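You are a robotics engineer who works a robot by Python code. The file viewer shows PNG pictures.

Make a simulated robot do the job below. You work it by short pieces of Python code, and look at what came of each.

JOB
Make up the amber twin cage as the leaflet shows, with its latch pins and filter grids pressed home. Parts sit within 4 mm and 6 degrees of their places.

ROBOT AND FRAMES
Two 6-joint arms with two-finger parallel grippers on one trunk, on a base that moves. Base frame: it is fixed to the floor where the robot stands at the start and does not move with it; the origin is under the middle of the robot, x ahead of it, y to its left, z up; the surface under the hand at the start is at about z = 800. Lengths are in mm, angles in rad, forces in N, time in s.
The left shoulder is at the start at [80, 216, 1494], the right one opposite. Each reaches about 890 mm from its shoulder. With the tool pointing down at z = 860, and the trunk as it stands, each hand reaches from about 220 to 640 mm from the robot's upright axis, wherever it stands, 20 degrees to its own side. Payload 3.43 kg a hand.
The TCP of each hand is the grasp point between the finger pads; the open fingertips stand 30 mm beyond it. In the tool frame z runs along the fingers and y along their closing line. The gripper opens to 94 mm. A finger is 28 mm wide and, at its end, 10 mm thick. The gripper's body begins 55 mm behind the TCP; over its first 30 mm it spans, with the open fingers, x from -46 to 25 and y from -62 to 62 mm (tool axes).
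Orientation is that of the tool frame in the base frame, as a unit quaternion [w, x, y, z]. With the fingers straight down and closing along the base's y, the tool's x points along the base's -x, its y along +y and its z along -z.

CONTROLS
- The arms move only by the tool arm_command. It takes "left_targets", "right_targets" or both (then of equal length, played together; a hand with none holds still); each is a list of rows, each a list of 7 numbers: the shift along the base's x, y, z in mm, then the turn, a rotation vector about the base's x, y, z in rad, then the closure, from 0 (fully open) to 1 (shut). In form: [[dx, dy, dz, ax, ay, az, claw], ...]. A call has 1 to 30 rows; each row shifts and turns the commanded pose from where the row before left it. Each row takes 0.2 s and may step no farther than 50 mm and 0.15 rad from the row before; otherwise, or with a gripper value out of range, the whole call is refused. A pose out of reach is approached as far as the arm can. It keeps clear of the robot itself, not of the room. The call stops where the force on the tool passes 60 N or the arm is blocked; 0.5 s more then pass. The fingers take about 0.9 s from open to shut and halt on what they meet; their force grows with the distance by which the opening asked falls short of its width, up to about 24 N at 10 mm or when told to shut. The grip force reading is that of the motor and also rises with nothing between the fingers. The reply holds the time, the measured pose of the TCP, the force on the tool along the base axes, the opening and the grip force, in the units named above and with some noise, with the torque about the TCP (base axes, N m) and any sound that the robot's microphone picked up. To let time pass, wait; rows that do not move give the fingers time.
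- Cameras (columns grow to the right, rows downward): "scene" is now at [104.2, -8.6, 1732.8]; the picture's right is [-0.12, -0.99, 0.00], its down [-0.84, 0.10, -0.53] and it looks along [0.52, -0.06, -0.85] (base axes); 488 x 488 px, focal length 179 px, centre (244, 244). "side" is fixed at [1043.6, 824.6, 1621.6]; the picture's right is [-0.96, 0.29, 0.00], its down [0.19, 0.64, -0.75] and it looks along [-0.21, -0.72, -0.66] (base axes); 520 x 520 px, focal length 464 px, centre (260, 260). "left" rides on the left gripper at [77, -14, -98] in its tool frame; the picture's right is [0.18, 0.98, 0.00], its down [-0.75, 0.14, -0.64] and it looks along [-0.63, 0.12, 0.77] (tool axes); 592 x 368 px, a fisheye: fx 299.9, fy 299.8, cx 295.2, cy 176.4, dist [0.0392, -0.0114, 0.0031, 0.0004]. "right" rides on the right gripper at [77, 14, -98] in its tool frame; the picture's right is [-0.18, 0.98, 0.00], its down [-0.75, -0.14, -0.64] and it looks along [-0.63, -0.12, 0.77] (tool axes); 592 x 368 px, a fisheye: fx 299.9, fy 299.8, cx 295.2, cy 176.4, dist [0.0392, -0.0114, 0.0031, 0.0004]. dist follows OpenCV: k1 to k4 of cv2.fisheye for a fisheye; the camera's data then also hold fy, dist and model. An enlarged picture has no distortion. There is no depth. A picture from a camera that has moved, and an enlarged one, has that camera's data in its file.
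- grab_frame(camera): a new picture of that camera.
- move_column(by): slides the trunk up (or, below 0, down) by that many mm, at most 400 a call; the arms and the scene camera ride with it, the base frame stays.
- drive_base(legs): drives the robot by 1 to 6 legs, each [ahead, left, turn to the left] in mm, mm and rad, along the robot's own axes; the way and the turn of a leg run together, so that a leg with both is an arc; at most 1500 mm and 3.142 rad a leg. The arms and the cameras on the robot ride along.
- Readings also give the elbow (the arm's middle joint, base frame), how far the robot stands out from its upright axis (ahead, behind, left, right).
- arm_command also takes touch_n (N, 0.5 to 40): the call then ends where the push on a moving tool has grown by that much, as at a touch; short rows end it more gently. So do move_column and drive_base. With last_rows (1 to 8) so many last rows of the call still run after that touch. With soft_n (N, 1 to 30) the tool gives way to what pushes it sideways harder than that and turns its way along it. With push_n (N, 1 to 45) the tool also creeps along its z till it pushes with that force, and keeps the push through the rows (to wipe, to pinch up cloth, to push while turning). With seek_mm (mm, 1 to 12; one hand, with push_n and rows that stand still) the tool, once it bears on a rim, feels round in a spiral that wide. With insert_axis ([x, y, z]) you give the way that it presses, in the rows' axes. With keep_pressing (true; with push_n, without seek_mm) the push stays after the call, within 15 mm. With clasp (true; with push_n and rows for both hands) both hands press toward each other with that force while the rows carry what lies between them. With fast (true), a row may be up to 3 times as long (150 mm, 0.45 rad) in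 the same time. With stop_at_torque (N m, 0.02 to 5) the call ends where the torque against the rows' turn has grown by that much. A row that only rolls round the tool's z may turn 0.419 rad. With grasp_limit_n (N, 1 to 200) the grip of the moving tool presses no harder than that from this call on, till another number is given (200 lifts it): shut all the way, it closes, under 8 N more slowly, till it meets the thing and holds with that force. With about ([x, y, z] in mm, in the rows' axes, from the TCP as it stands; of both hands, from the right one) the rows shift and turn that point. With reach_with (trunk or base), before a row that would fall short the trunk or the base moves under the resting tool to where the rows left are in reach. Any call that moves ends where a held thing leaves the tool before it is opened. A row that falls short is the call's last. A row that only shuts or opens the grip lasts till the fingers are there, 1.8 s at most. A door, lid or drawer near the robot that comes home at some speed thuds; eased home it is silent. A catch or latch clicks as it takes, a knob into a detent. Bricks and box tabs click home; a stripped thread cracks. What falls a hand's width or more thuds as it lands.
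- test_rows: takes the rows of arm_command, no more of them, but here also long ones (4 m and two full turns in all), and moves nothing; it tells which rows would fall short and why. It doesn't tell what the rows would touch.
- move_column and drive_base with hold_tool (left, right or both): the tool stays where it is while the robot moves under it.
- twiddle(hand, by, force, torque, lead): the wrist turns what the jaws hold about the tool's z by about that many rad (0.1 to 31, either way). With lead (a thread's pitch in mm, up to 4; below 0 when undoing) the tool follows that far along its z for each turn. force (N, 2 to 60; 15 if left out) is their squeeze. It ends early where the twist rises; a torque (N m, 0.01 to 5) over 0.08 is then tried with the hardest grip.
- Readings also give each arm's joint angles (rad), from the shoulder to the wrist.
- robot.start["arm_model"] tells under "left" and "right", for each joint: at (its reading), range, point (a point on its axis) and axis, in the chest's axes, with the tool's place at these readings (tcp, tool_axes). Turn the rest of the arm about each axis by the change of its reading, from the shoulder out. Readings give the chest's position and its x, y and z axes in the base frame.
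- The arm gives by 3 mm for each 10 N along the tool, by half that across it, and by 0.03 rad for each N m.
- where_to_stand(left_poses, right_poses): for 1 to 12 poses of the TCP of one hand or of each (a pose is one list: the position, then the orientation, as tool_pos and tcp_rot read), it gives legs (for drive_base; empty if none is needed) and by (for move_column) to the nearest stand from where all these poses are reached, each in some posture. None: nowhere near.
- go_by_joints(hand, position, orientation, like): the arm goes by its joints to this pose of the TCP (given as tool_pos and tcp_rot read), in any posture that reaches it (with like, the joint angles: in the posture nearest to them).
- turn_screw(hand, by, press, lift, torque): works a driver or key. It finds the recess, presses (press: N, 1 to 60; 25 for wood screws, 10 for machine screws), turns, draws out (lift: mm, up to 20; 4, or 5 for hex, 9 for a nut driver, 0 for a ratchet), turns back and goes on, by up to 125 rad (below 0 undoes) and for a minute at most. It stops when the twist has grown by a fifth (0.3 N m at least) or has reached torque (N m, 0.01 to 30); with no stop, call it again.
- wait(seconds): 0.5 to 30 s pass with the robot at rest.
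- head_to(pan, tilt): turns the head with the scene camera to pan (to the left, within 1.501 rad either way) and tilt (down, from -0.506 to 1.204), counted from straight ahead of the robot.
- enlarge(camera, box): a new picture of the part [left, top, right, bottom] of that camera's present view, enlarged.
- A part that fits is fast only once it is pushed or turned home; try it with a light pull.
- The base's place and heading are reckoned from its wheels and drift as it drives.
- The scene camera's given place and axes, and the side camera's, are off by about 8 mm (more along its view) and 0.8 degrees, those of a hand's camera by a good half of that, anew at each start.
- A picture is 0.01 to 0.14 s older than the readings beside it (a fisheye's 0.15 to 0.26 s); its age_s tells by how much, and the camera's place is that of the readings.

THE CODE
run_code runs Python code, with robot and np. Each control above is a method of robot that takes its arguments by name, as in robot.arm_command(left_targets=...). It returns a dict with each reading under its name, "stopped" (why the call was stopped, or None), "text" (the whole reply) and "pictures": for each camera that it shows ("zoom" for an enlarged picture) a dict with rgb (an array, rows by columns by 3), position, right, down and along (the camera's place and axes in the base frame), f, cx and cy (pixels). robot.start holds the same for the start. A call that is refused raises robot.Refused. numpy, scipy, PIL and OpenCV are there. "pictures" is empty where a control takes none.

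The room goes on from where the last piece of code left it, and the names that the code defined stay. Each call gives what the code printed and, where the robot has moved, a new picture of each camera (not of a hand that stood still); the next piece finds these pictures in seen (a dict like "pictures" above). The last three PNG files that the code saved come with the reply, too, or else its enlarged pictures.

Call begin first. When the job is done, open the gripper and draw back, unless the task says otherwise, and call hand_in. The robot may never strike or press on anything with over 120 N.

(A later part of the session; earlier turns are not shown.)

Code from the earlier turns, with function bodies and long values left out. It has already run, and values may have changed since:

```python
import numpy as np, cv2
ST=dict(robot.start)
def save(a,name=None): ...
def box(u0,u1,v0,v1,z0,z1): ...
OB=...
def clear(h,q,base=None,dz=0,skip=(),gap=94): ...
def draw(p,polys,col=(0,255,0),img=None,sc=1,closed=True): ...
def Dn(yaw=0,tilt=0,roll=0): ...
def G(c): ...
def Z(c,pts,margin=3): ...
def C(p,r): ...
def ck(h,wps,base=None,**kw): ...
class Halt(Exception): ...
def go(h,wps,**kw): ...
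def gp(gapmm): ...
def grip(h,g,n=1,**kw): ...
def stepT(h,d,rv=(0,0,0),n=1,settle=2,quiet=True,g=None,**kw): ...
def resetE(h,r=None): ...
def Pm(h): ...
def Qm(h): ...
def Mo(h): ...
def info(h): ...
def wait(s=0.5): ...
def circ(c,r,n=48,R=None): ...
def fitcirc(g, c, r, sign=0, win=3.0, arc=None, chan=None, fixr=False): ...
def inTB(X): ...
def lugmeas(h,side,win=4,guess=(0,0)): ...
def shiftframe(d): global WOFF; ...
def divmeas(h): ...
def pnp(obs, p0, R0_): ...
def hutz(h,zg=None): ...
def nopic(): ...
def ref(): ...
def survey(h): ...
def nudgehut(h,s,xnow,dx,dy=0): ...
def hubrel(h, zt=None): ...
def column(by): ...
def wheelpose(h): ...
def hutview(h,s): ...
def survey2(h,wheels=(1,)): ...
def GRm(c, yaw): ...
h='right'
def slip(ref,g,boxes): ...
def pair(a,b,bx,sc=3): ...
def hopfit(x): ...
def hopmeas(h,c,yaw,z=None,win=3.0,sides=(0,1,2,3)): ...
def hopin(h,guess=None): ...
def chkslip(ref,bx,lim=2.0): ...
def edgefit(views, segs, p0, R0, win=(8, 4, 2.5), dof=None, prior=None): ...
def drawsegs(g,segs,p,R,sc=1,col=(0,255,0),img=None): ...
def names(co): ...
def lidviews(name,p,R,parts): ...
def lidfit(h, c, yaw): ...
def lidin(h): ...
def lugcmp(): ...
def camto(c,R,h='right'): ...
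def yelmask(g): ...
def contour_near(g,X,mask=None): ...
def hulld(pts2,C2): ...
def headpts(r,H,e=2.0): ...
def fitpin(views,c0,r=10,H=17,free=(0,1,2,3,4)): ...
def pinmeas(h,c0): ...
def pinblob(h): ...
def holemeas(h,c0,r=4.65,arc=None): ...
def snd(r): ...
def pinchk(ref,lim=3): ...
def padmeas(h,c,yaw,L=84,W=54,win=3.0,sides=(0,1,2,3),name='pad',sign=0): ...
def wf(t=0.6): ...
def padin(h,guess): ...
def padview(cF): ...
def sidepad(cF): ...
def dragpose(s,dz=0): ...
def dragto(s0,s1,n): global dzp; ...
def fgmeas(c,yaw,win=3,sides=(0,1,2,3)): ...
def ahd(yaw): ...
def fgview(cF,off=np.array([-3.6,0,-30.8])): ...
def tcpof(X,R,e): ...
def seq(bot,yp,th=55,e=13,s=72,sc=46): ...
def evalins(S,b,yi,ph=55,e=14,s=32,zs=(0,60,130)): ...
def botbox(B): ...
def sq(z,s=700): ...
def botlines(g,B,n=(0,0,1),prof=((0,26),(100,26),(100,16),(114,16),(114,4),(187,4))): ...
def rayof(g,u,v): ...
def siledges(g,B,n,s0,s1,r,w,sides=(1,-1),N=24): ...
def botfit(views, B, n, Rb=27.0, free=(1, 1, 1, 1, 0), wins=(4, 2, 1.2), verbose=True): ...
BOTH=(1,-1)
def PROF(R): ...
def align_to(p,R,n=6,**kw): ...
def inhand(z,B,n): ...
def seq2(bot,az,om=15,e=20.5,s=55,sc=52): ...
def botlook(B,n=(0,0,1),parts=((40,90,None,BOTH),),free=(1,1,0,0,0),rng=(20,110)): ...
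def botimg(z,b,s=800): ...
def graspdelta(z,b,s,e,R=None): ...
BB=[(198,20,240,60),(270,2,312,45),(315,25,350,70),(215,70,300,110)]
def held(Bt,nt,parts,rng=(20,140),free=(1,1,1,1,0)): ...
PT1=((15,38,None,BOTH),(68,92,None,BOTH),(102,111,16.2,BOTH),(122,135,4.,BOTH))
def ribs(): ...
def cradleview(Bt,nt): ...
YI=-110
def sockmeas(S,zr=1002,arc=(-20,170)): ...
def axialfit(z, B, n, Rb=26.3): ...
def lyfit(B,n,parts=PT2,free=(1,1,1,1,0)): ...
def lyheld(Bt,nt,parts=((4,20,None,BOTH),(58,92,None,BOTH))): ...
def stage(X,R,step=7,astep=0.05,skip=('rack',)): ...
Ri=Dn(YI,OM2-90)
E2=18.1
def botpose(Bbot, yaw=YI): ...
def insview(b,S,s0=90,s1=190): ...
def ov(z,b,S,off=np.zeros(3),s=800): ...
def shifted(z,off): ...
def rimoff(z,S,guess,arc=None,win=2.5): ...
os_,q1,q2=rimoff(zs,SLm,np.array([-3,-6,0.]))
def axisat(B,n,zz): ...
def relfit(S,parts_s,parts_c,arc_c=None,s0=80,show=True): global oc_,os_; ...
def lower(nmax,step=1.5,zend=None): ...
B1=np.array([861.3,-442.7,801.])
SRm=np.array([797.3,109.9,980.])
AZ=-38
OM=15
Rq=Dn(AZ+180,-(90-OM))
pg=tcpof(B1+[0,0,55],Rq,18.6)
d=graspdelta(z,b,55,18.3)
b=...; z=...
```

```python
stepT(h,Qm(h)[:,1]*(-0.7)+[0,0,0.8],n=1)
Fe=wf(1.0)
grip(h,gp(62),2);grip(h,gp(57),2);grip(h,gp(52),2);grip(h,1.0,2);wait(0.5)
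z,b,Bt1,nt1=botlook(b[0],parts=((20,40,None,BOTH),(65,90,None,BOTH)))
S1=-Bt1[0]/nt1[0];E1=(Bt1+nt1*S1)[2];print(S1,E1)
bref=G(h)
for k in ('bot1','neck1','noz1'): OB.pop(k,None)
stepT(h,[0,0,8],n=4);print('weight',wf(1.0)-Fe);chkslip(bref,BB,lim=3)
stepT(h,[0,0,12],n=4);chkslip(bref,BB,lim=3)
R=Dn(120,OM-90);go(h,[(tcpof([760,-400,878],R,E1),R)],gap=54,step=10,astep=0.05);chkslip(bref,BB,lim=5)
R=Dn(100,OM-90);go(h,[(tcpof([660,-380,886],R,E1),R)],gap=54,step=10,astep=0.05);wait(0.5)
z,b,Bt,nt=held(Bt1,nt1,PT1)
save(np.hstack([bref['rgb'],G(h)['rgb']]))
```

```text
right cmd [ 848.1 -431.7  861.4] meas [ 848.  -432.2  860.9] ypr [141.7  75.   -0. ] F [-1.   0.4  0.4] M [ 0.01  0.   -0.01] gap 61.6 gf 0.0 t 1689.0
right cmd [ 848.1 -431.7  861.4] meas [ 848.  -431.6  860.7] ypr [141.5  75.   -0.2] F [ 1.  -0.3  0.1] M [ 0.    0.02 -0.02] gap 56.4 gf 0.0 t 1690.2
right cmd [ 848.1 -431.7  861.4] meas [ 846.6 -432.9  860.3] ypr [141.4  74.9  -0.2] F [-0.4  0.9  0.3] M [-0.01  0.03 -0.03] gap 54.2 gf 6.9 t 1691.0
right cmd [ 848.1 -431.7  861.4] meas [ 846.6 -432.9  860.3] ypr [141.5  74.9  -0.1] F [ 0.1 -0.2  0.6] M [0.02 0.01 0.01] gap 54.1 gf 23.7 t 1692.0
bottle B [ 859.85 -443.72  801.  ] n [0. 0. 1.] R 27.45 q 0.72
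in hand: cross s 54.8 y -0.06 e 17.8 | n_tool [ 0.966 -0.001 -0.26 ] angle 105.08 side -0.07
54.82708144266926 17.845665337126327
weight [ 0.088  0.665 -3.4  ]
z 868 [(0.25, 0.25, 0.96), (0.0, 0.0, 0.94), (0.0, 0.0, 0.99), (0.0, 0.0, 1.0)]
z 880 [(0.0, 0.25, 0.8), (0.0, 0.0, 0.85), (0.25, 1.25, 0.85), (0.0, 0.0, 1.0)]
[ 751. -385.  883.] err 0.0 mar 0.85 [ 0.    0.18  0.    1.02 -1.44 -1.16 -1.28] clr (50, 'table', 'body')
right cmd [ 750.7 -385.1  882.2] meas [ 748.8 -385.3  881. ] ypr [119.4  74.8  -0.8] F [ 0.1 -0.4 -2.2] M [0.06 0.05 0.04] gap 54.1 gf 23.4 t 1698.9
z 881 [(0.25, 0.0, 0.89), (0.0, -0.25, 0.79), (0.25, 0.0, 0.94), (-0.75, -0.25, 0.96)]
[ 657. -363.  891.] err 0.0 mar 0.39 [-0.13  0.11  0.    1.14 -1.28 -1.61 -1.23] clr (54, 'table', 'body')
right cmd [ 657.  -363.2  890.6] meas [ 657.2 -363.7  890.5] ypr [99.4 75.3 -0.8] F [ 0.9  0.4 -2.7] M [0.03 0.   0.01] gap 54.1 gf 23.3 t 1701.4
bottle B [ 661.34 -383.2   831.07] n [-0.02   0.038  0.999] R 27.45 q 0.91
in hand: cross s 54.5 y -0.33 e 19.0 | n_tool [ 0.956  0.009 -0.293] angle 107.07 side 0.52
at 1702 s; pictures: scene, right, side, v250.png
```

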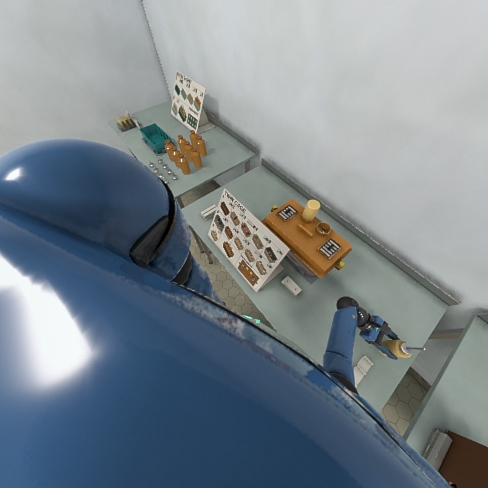

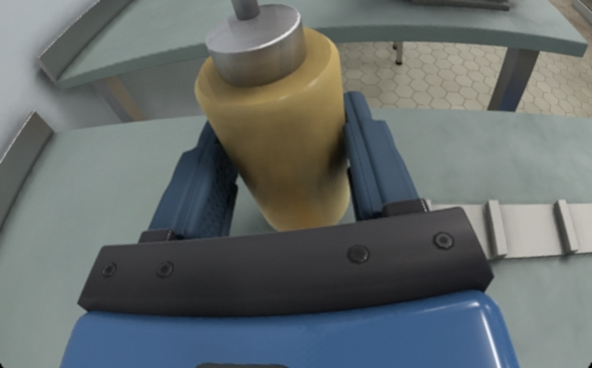

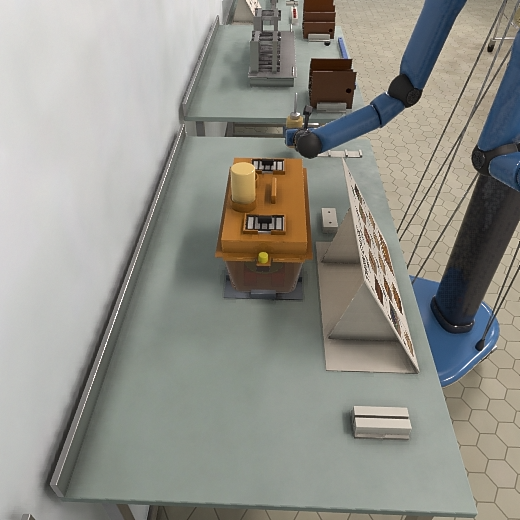

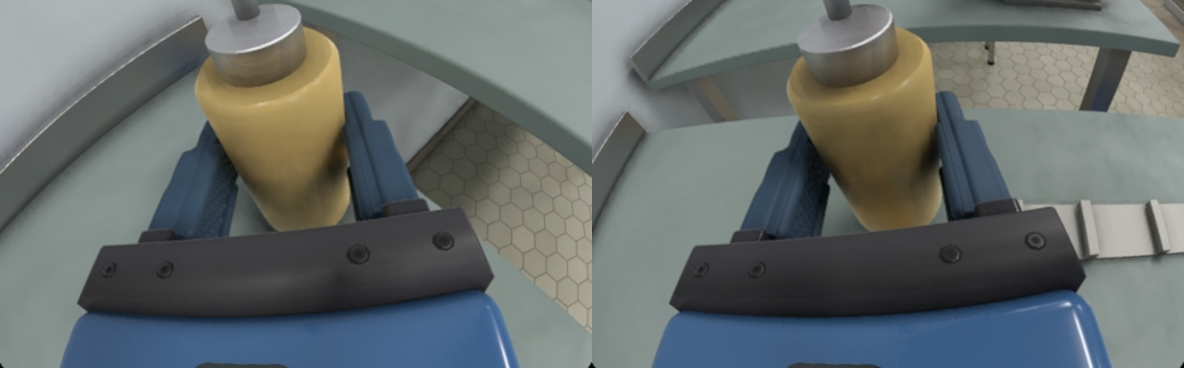

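```python
for tilt,X in ((OM-90,[590,-375,888]),(-45,[565,-375,888]),(-15,[559.5,-375,876]),(OM,[559.5,-375,855])):
    R=Dn(89.5,tilt)
    go(h,[(tcpof(X,R,E1),R)],gap=54,step=9,astep=0.06,verbose=False,quiet=True);wait(0.5)
    z,b,Bt,nt=held(Bt1,nt1,PT1)
    if np.degrees(np.arccos(min(1,nt@nt1)))>3.5: raise Halt('moved')
stepT(h,[0,0,-12],n=4);wait(0.5)
save(np.hstack([cradleview(Bt1,nt1),botimg(z,b,832)]))
```

```text
bottle B [ 591.44 -377.98  832.46] n [-0.007  0.036  0.999] R 27.45 q 0.91
in hand: cross s 54.5 y -0.41 e 19.3 | n_tool [ 0.956  0.009 -0.293] angle 107.05 side 0.52
bottle B [ 566.56 -350.94  837.68] n [-0.013 -0.467  0.884] R 27.45 q 0.89
in hand: cross s 54.5 y -0.41 e 18.9 | n_tool [ 0.957  0.01  -0.291] angle 106.92 side 0.55
bottle B [ 562.2  -326.72  847.39] n [-0.017 -0.855  0.518] R 27.45 q 0.81
in hand: cross s 54.7 y -0.48 e 18.3 | n_tool [ 0.961  0.01  -0.276] angle 106.03 side 0.59
bottle B [ 561.18 -320.07  853.69] n [-0.019 -0.999  0.036] R 27.45 q 0.77
in hand: cross s 54.5 y -0.29 e 19.0 | n_tool [ 0.956  0.009 -0.295] angle 107.15 side 0.52
bottle [ 559.5 -319.8  842.6] [ 558.9 -374.8  842.7] [-0.011 -1.     0.001]
at 1715 s; pictures: scene, right, side, v251.png
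```

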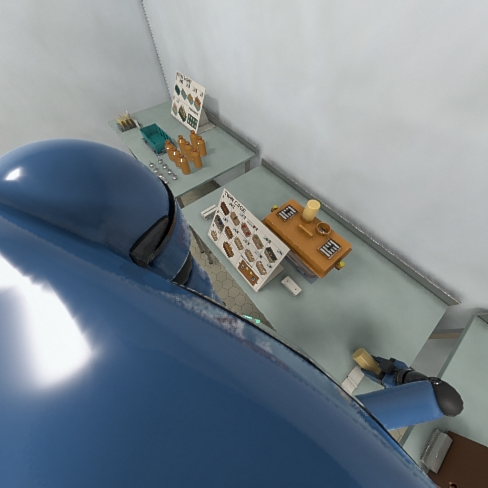

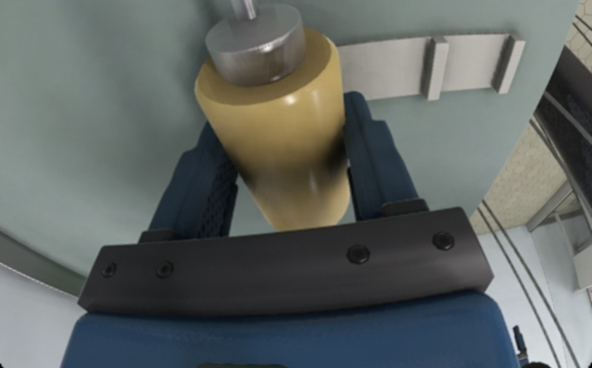

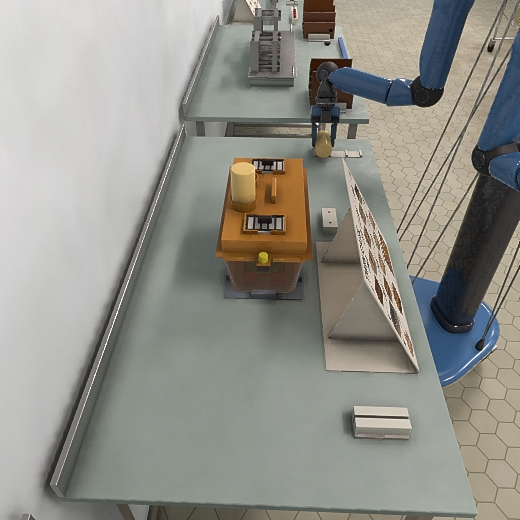

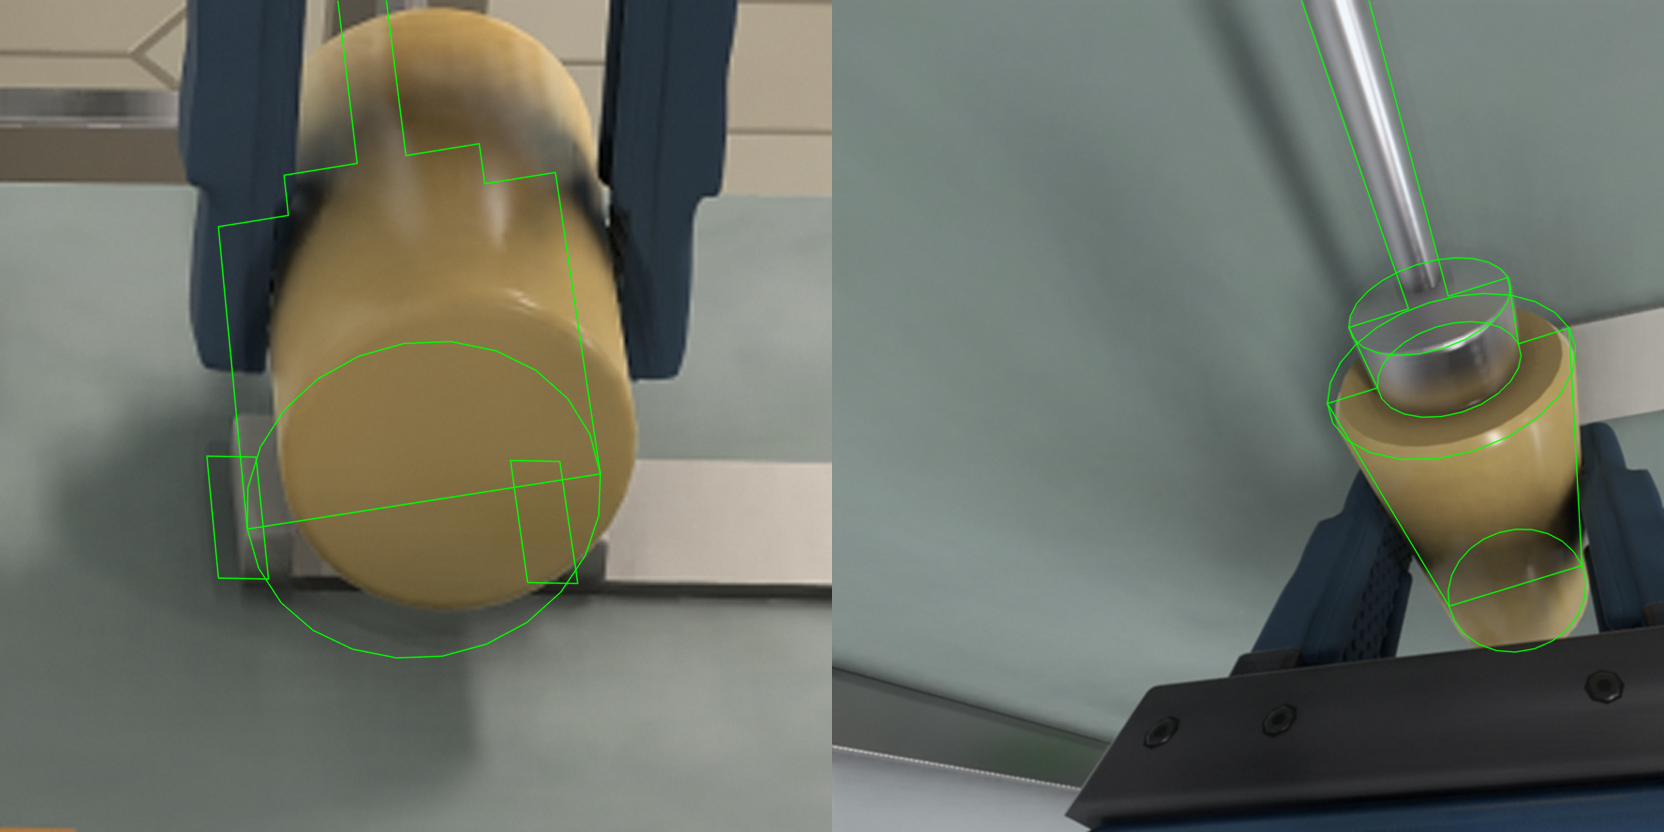

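```python
stepT(h,[1.3,0,-7],n=3)
Fh=wf(1.0);print(Fh)
for i in range(10):
    stepT(h,[0,0,-1.0],n=1);dF=wf(0.6)-Fh;print(dF.round(1),Pm(h).round(1),Mo(h).round(2))
    if dF[2]>2.4: break
if dF[2]<=2.4: raise Halt('no contact')
tp,tR=Pm(h),Qm(h);BL=tp+tR@Bt1;nL=tR@nt1;print(BL,nL)
grip(h,gp(53),2);grip(h,gp(58),2);grip(h,gp(74),2);wait(1.0)
resetE(h)
stepT(h,-Qm(h)[:,2]*25,n=4)
column(70)
OB['lying']=box(532,590,-512,-318,801,860)
S2=37;E2=18.0;OM2=16
Rg=Dn(-90.5,OM2);pg=tcpof(BL+nL*S2,Rg,E2)
go(h,[([590,-350,942],Dn(45,5)),([590,-330,942],Dn(-60,0)),(pg-Rg[:,2]*66,Rg)],gap=74,mind=12)
wait(0.5)
z,b,Bt,nt=lyfit(BL,nL)
save(botimg(z,b,800))
```

```text
[-0.225  0.345 -2.8  ]
[-0.6 -0.7  0.2] [ 559.6 -378.4  851.7] [-0.03  0.01  0.02]
[-0.  -0.9  0.4] [ 559.3 -379.3  850.9] [0.01 0.04 0.03]
[ 0.6 -1.1  0.5] [ 559.1 -379.4  849.5] [-0.03 -0.02  0.  ]
[ 0.2 -0.7 -0.1] [ 559.4 -379.2  848.8] [-0.04  0.01  0.01]
[ 0.5 -0.5  2.2] [ 561.1 -380.5  848.3] [-0.01  0.02  0.02]
[ 0.7 -0.7  3.8] [ 561.1 -380.5  848.3] [ 0.02 -0.    0.  ]
[ 561.711 -321.027  831.054] [-0.01 -1.   -0.  ]
right cmd [ 560.8 -379.7  847.6] meas [ 561.  -380.4  848.3] ypr [ 89.4 -15.1  -0. ] F [-1.   0.2  1. ] M [ 0.03  0.01 -0.03] gap 54.6 gf 3.6 t 1725.8
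right cmd [ 560.8 -379.7  847.6] meas [ 559.8 -380.6  847.2] ypr [ 89.5 -15.   -0.1] F [1.  0.1 0.9] M [-0.03 -0.   -0.01] gap 58.6 gf 0.1 t 1726.7
right cmd [ 560.8 -379.7  847.6] meas [ 559.9 -380.5  847.9] ypr [ 89.3 -15.    0. ] F [-0.5  0.2  0.3] M [-0.03 -0.03 -0.03] gap 74.2 gf 0.0 t 1727.7
chest z 1502.9 [-835.0, 5.0]
[ 590. -350.  942.] err 0.0 mar 0.23 [ 0.44 -0.11  0.    1.82  0.08 -1.67 -1.05] clr (49, 'lying', 'finger')
[ 590. -330.  942.] err 0.0 mar 0.29 [ 0.34 -0.1   0.    1.81 -0.   -1.71  0.89] clr (50, 'lying', 'finger')
[ 562. -335.  912.] err 0.0 mar 0.34 [ 0.17 -0.18  0.    1.77 -0.28 -1.59  1.57] clr (20, 'lying', 'finger')
right cmd [ 560.8 -335.   912.5] meas [ 560.  -335.2  913.3] ypr [-90.6 -16.1   0.2] F [-0.2 -0.2 -0.7] M [ 0.02  0.01 -0.01] gap 74.2 gf 0.1 t 1737.6
B [ 559.51 -321.63  831.19] n [-0.013 -1.    -0.002] q 1.00 ds 0.62 in hand: cross s 37.1 y -0.41 e 85.4 | n_tool [-0.96  -0.006  0.279] angle -73.83 side -0.34
at 1738 s; pictures: scene, right, left, side, v252.png
```

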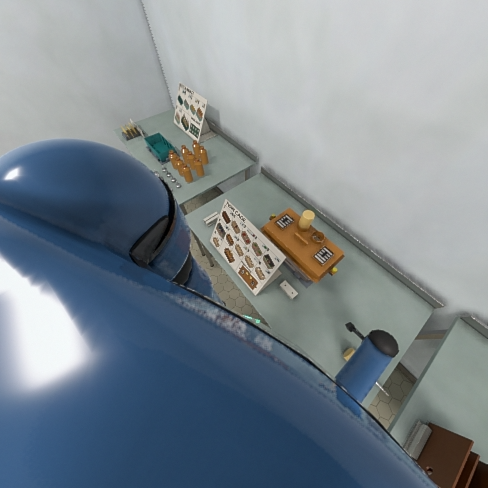

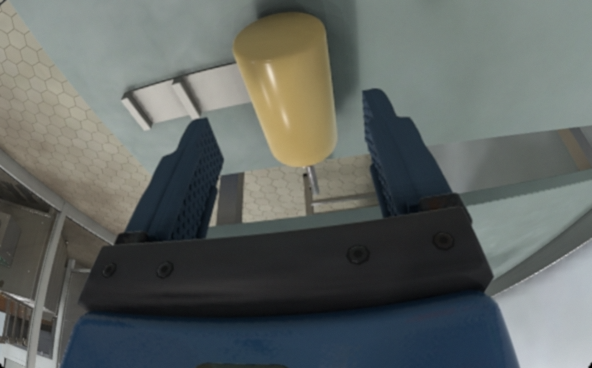

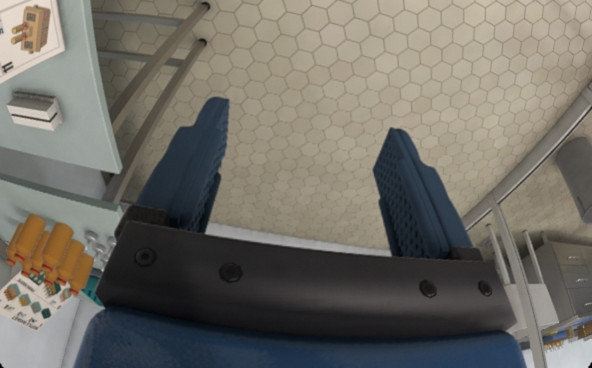

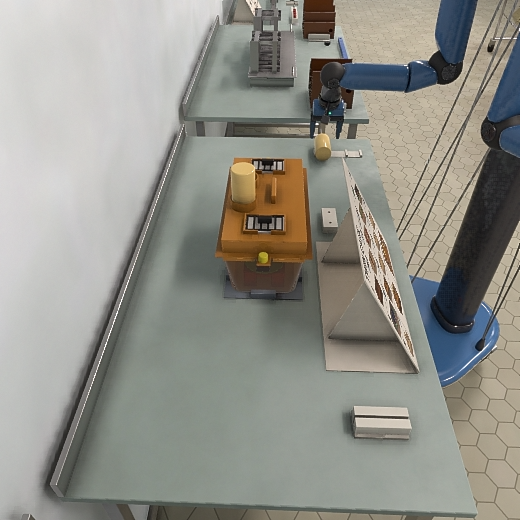

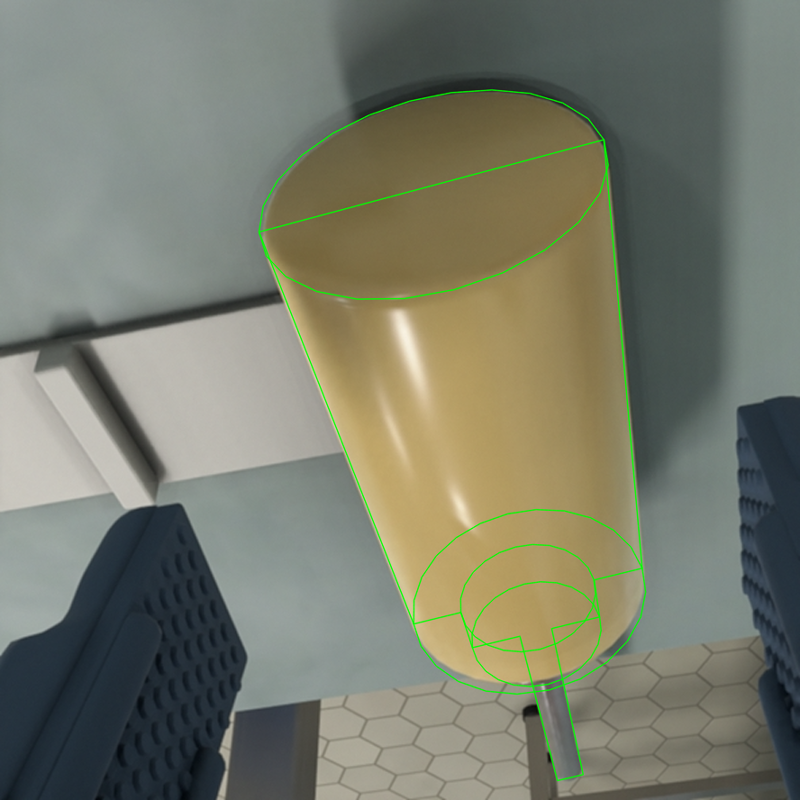

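```python
S2=38;E2=17.8
d=graspdelta(z,b,S2,E2+15)
stepT(h,d,rv=[0,0,-0.2],n=6);wait(0.5)
z,b,Bt,nt=lyfit(b[0],b[1])
d=graspdelta(z,b,S2,E2)
stepT(h,d,n=6,touch_n=4,quiet=False);wait(0.5)
z,b,Bt,nt=lyfit(b[0],b[1])
d=graspdelta(z,b,S2,E2);print(d)
if np.linalg.norm(d)>0.8:
    stepT(h,d,n=2);wait(0.5);z,b,Bt,nt=lyfit(b[0],b[1])
Fe=wf(1.0)
grip(h,gp(62),2);grip(h,gp(57),2);grip(h,gp(52),2);grip(h,1.0,2)
z,b,Bt2,nt2=lyheld(Bt,nt)
OB.pop('lying',None)
r=stepT(h,[0,0,6],n=3);print(wf(1.0)-Fe,Mo(h));z,b,Bt,nt=lyheld(Bt2,nt2)
save(botimg(z,b,700))
```

```text
B [ 560.81 -321.4   831.2 ] n [-0.013 -1.     0.007] q 0.96 ds -0.25 in hand: cross s 38.6 y 0.58 e 33.4 | n_tool [-0.963 -0.008  0.269] angle -74.41 side -0.45
right cmd [ 560.5 -354.5  847.7] meas [ 559.9 -355.   848.6] ypr [-90.3 -16.1   0.1] F [-0.3 -0.1  0.3] M [ 0.02  0.03 -0.03] gap 74.2 gf 0.1 t 1742.1
B [ 560.64 -322.02  831.62] n [-0.011 -1.     0.   ] q 0.92 ds 0.62 in hand: cross s 37.7 y 0.10 e 17.7 | n_tool [-0.961 -0.007  0.276] angle -73.97 side -0.40
[ 0.099 -0.315  0.114]
right cmd [ 560.5 -354.5  847.7] meas [ 560.2 -355.6  847.8] ypr [-90.6 -16.1   0. ] F [-0.1 -0.  -0.2] M [ 0.   -0.01  0.01] gap 62.3 gf 0.1 t 1744.6
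right cmd [ 560.5 -354.5  847.7] meas [ 560.1 -355.5  848. ] ypr [-90.6 -16.1   0. ] F [ 0.2 -0.5  0.3] M [ 0.02  0.02 -0.03] gap 57.4 gf 0.1 t 1745.8
right cmd [ 560.5 -354.5  847.7] meas [ 560.2 -355.5  847.7] ypr [-90.6 -16.1   0. ] F [-0.8 -0.4  0.4] M [ 0.01 -0.02 -0.02] gap 54.6 gf 4.0 t 1746.8
right cmd [ 560.5 -354.5  847.7] meas [ 560.2 -355.5  847.7] ypr [-90.6 -16.1   0. ] F [ 0.2 -0.3  1.4] M [-0.03 -0.05  0.03] gap 54.0 gf 23.5 t 1747.6
B [ 560.79 -323.06  830.92] n [-0.013 -1.    -0.003] q 0.78 ds 0.25 in hand: cross s 37.3 y -0.16 e 17.3 | n_tool [-0.96  -0.002  0.28 ] angle -73.77 side -0.12
[-0.222  0.029 -2.9  ] [ 0.057 -0.012 -0.01 ]
B [ 561.22 -319.74  837.55] n [-0.014 -1.    -0.004] q 0.82 ds 0.00 in hand: cross s 37.3 y -0.13 e 17.3 | n_tool [-0.96  -0.002  0.279] angle -73.79 side -0.12
at 1750 s; pictures: scene, right, side, v253.png
```

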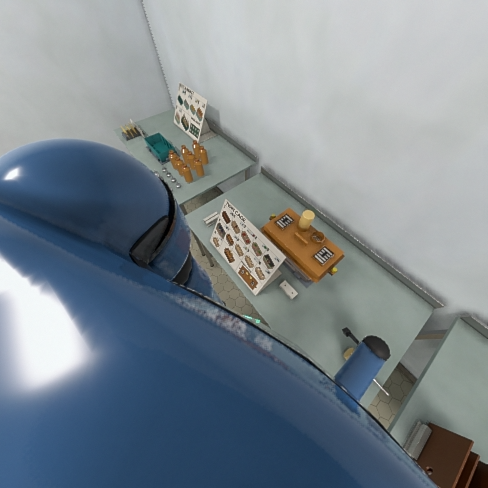

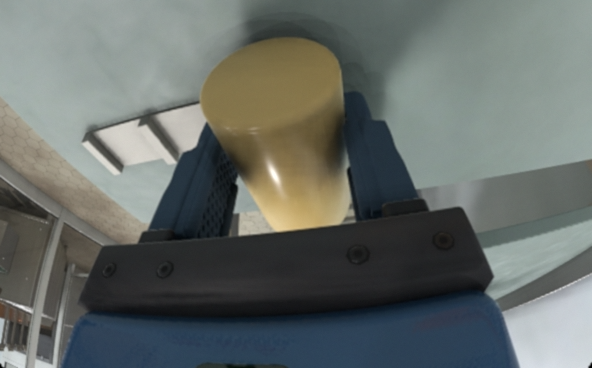

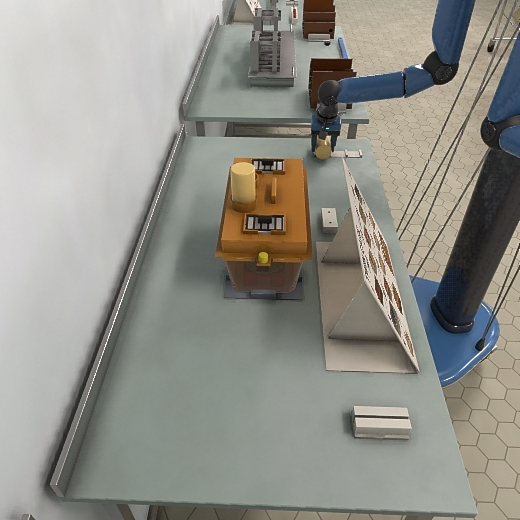

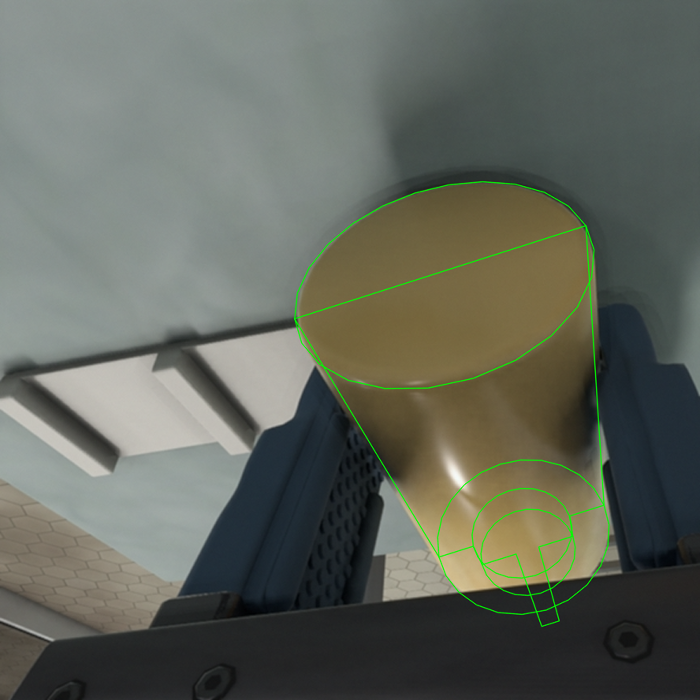

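```python
E2=17.3;S2=37.3;OM2=16.2
for i in range(2):
    r=stepT(h,[0,0,12],n=2)
    if r['stopped']: raise Halt('stop')
    r=stepT(h,[0,0,-12],n=2)
    if r['stopped']: raise Halt('stop')
wait(3);lyheld(Bt2,nt2)
for X,t in (([561,-358,855],OM2),([561,-356,878],OM2-8),([561,-352,900],OM2-25),([561,-348,929],OM2-42)):
    z,b=stage(X,Dn(-90.5,t))
info(h);save(botimg(z,b,600))
```

```text
B [ 560.51 -320.35  837.48] n [-0.015 -1.    -0.004] q 0.83 ds 0.00 in hand: cross s 37.3 y -0.13 e 17.3 | n_tool [-0.96  -0.002  0.28 ] angle -73.77 side -0.12
B [ 561.6  -320.05  854.7 ] n [-0.013 -1.    -0.004] q 0.86 ds -0.12 in hand: cross s 37.4 y -0.10 e 17.2 | n_tool [-0.961 -0.001  0.278] angle -73.87 side -0.07
B [ 561.31 -318.52  883.53] n [-0.011 -0.99  -0.139] q 0.84 ds 0.00 in hand: cross s 37.3 y -0.13 e 17.3 | n_tool [-0.96  -0.002  0.279] angle -73.79 side -0.10
B [ 561.8  -318.26  916.05] n [-0.009 -0.906 -0.423] q 0.86 ds -0.12 in hand: cross s 37.4 y -0.12 e 17.2 | n_tool [-0.96  -0.001  0.279] angle -73.83 side -0.07
B [ 560.75 -321.05  953.82] n [-0.011 -0.743 -0.669] q 0.81 ds 0.00 in hand: cross s 37.3 y -0.13 e 17.3 | n_tool [-0.96  -0.002  0.28 ] angle -73.74 side -0.12
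right cmd [ 560.9 -355.8  944.6] meas [ 560.9 -356.5  944.5] ypr [-90.6  25.8  -0. ] F [-0.8 -0.1 -2.8] M [ 0.03  0.02 -0.02] gap 54.0 gf 22.9 t 1764.1
at 1764 s; pictures: scene, right, side, v254.png
```

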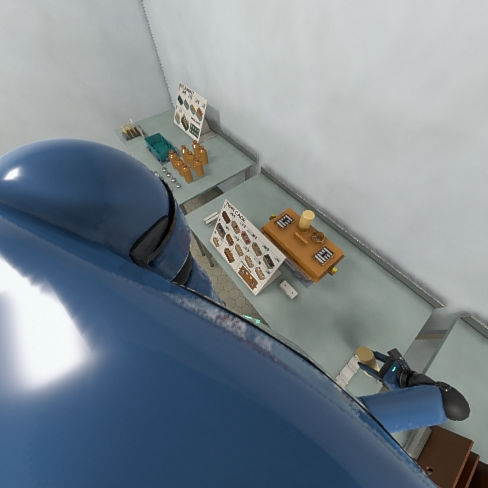

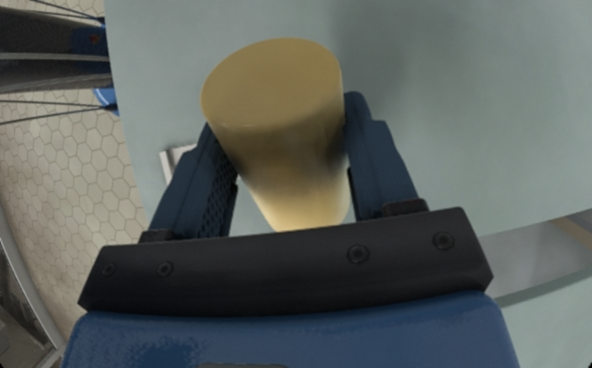

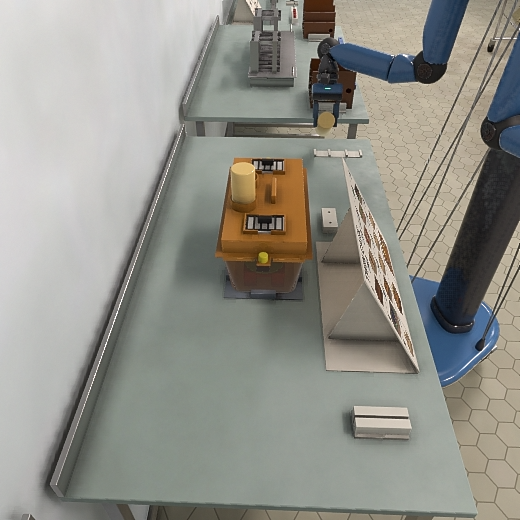

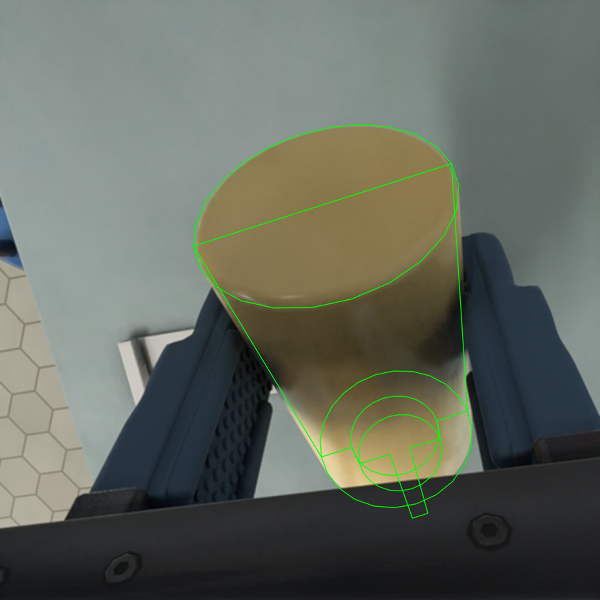

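```python
Ri=Dn(YI,OM2-90)
for X,R in (([630,-290,965],Dn(-98,OM2-62)),([720,-210,983],Ri),([735,-190,1040],Ri),([745,-170,1110],Ri),([750,-150,1185],Ri)):
    z,b=stage(X,R,step=8)
info(h)
z,b,Bt2,nt2=lyheld(Bt2,nt2)
print(ck(h,[botpose([788,20,1221]),botpose([SRm[0],SRm[1],1215]),botpose([SRm[0],SRm[1],1078])],gap=54))
save(botimg(z,b,600))
```

```text
B [ 632.87 -272.88  999.43] n [-0.067 -0.465 -0.883] q 0.82 ds -0.12 in hand: cross s 37.4 y -0.14 e 17.3 | n_tool [-0.96  -0.002  0.279] angle -73.82 side -0.09
B [ 720.28 -208.36 1017.22] n [-0.004  0.003 -1.   ] q 0.82 ds 0.00 in hand: cross s 37.3 y -0.16 e 17.3 | n_tool [-0.96  -0.003  0.28 ] angle -73.74 side -0.15
B [ 737.02 -189.14 1076.32] n [-0.003  0.002 -1.   ] q 0.83 ds -0.12 in hand: cross s 37.4 y -0.14 e 17.3 | n_tool [-0.96  -0.002  0.28 ] angle -73.75 side -0.14
B [ 745.07 -167.77 1146.37] n [-0.004 -0.    -1.   ] q 0.84 ds 0.00 in hand: cross s 37.3 y -0.14 e 17.3 | n_tool [-0.961 -0.002  0.278] angle -73.85 side -0.10
B [ 750.13 -150.34 1220.66] n [-0.004 -0.001 -1.   ] q 0.85 ds -0.12 in hand: cross s 37.4 y -0.10 e 17.2 | n_tool [-0.961 -0.001  0.277] angle -73.89 side -0.08
right cmd [ 744.4 -165.7 1189.5] meas [ 744.8 -165.8 1188.4] ypr [-110.2   73.7   -0.4] F [-0.6  0.2 -3.1] M [-0.05 -0.03 -0.04] gap 54.0 gf 23.6 t 1780.3
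B [ 750.14 -150.35 1220.53] n [-0.004  0.    -1.   ] q 0.84 ds 0.00 in hand: cross s 37.3 y -0.12 e 17.3 | n_tool [-0.96  -0.002  0.279] angle -73.81 side -0.12
[ 782.    4. 1189.] err 0.0 mar 0.55 [-0.04  0.3   0.    1.64  1.07 -1.18  2.12] clr (158, 'fgR', 'finger')
[ 792.   94. 1183.] err 0.0 mar 0.85 [-0.22  0.4   0.    1.47  1.   -1.    2.15] clr (94, 'botL', 'finger')
[ 792.   94. 1046.] err 0.0 mar 0.96 [-0.22  0.41  0.    1.01  1.32 -0.82  1.64] clr (8, 'fgR', 'body')
False
at 1780 s; pictures: scene, right, side, v255.png
```

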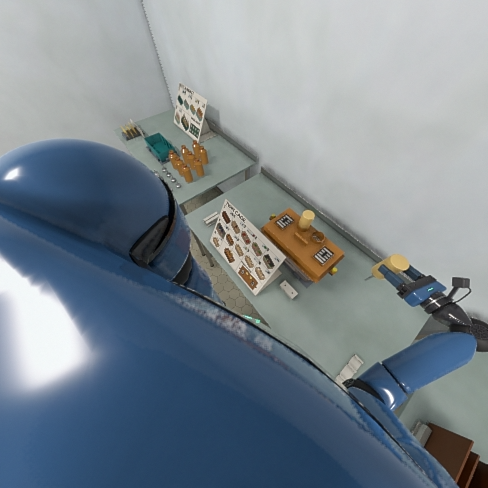

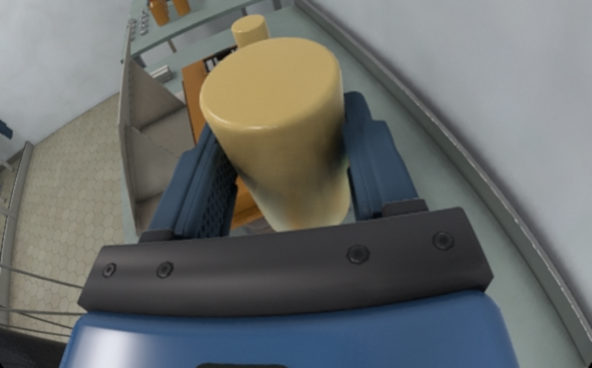

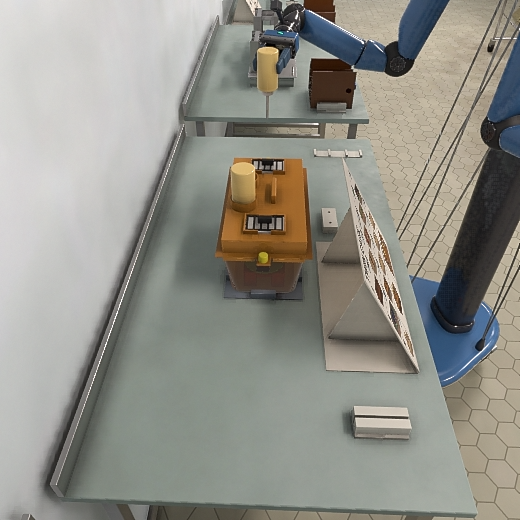

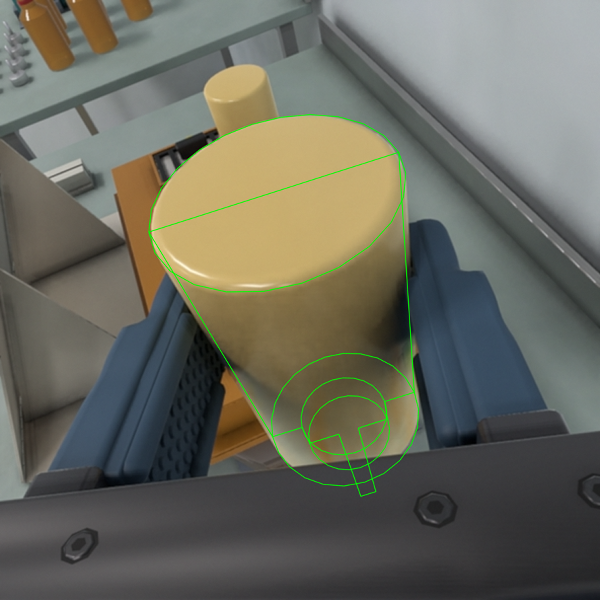

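```python
go(h,[botpose([788,20,1221]),botpose([SRm[0],SRm[1],1215])],gap=54,step=11,astep=0.05)
wait(0.5)
osL=os_.copy();oc_=np.array([1.5,0.5,0.])
z,b,Bt,nt=lyheld(Bt2,nt2)
zs,zc=insview(b,SRm,s0=100)
oc_,q1,q2=rimoff(zc,SRm,oc_,win=3);print('scene off',oc_.round(2),q1,q2)
zs2=Z('side',C(SRm+[-15,0,20],22))
cc=SRm+[0,0,21]+osL
o2=fitcirc(zs2,cc,31.4,win=1.5,arc=(125,200),fixr=True);print(o2[0]-cc,o2[2])
rel,b,bb=relfit(SRm,[(55,93,None,BOTH),(120,140,4.,BOTH)],[(140,182,4.,BOTH)],s0=60)
save(draw(shifted(zs2,osL),[circ(SRm+[0,0,21],31.4),circ(SRm+[0,0,21],28.4)],sc=1.3))
```

```text
[ 782.    4. 1189.] err 0.0 mar 0.55 [-0.04  0.3   0.    1.64  1.07 -1.18  2.12] clr (158, 'fgR', 'finger')
[ 792.   94. 1183.] err 0.0 mar 0.85 [-0.22  0.4   0.    1.47  1.   -1.    2.15] clr (94, 'botL', 'finger')
right cmd [ 791.7   94.3 1182.5] meas [ 791.5   96.4 1181.5] ypr [-110.3   73.8   -0.5] F [-0.7  0.3 -3.8] M [-0.06 -0.    0.02] gap 54.0 gf 23.9 t 1785.8
B [ 797.54  111.7  1213.93] n [-0.005 -0.001 -1.   ] q 0.85 ds -0.12 in hand: cross s 37.4 y -0.11 e 17.2 | n_tool [-0.961 -0.002  0.277] angle -73.92 side -0.09
scene off [ 1.44 -0.95  0.  ] 1.0 1.0
[ 0.043 -3.06   0.   ] 0.9047619047619048
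B [ 797.53  111.7  1213.93] n [-0.005 -0.001 -1.   ] q 0.85 ds -0.12 in hand: cross s 37.4 y -0.11 e 17.2 | n_tool [-0.961 -0.002  0.277] angle -73.92 side -0.09
scene off [ 1.4  -0.96  0.  ] 1.00 1.00
tri rel [-0.23  3.25] q 0.98 hand rel [-0.8   1.61] shoulder z 1113.9
at 1786 s; pictures: scene, right, side, v256.png, v257.png
```

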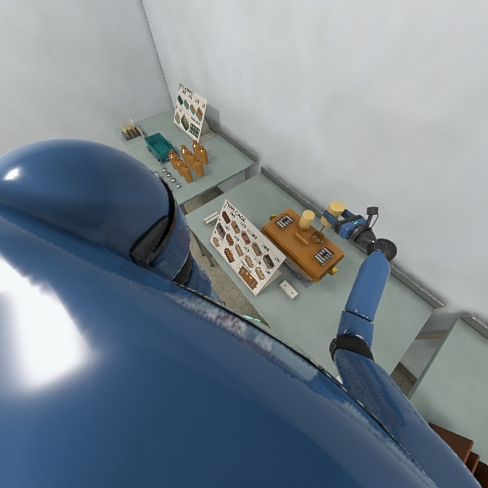

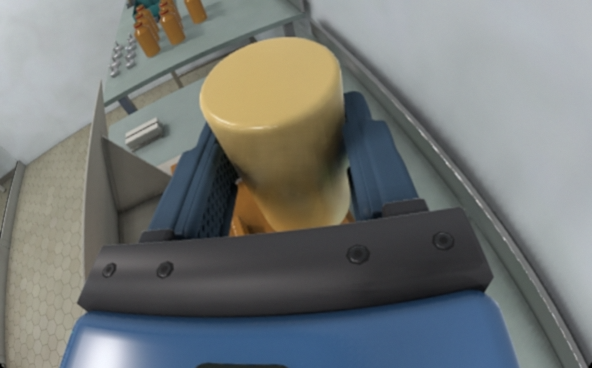

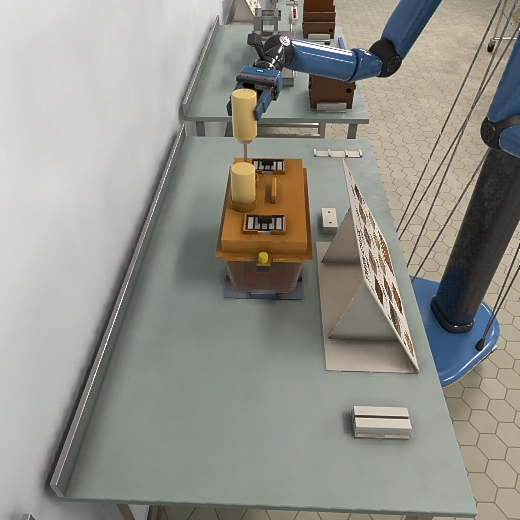

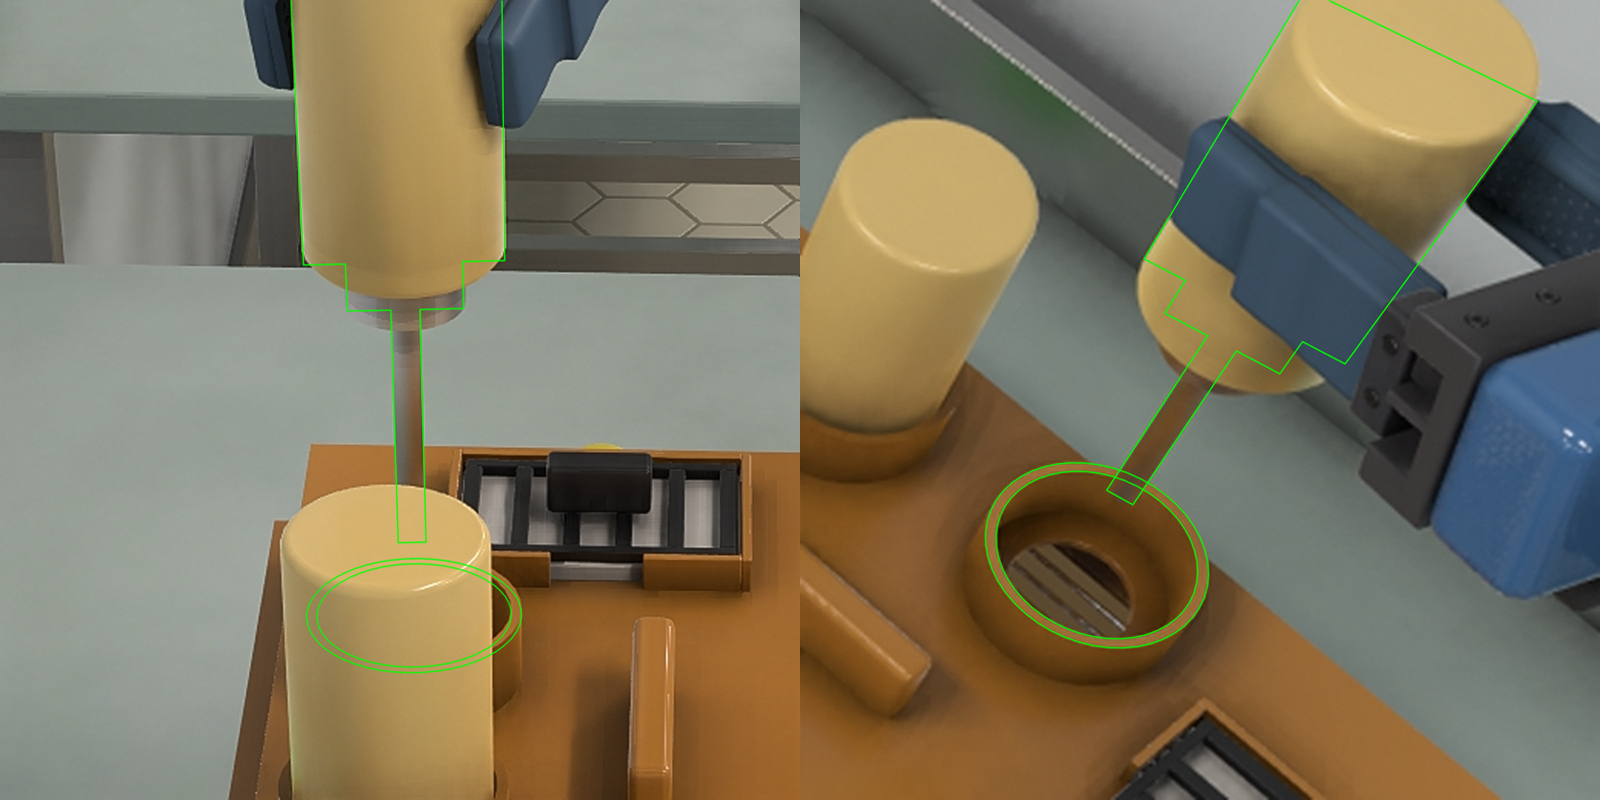

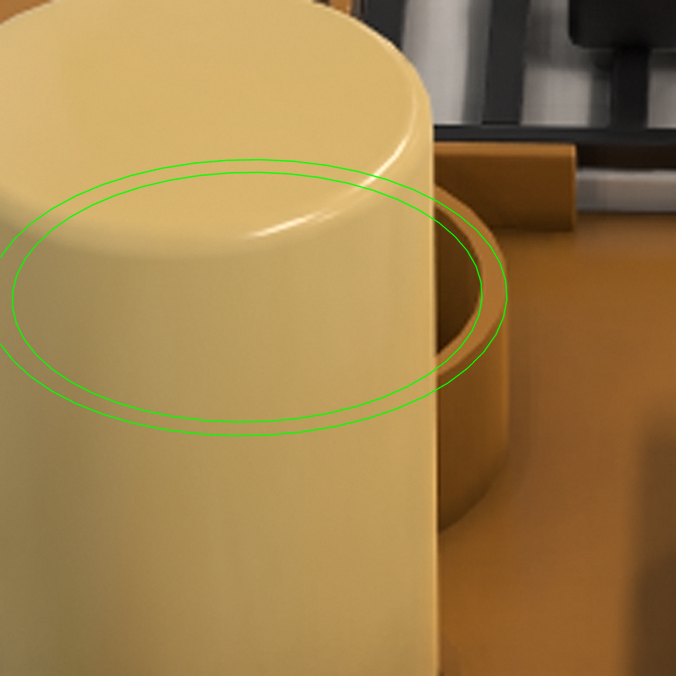

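```python
Fh=wf(1.0)
stepT(h,[0,-2.4,-10],rv=[0,-0.25,0],n=3)
r=stepT(h,[0,0,-45],n=12,touch_n=4,quiet=False);wait(0.5)
rel,b,bb=relfit(SRm,[(5,20,None,BOTH),(58,85,None,BOTH)],[(142,178,4.,BOTH),(4,18,None,BOTH)],arc_c=(100,300),s0=0)
```

```text
right cmd [ 791.6   92.2 1127. ] meas [ 791.4   93.3 1125.3] ypr [-108.2   73.9    1.7] F [-0.2 -0.3 -2.4] M [-0.04  0.02 -0.01] gap 54.0 gf 23.5 t 1791.4
B [ 796.45  108.79 1157.68] n [ 0.006 -0.003 -1.   ] q 0.88 ds -0.12 in hand: cross s 37.4 y -0.12 e 17.2 | n_tool [-0.961 -0.001  0.277] angle -73.95 side -0.08
scene off [ 1.6  -0.93  0.  ] 1.00 1.00
tri rel [-0.14  0.77] q 0.88 hand rel [ 0.13 -1.58] shoulder z 1057.7
at 1792 s; pictures: scene, right, side, v258.png
```

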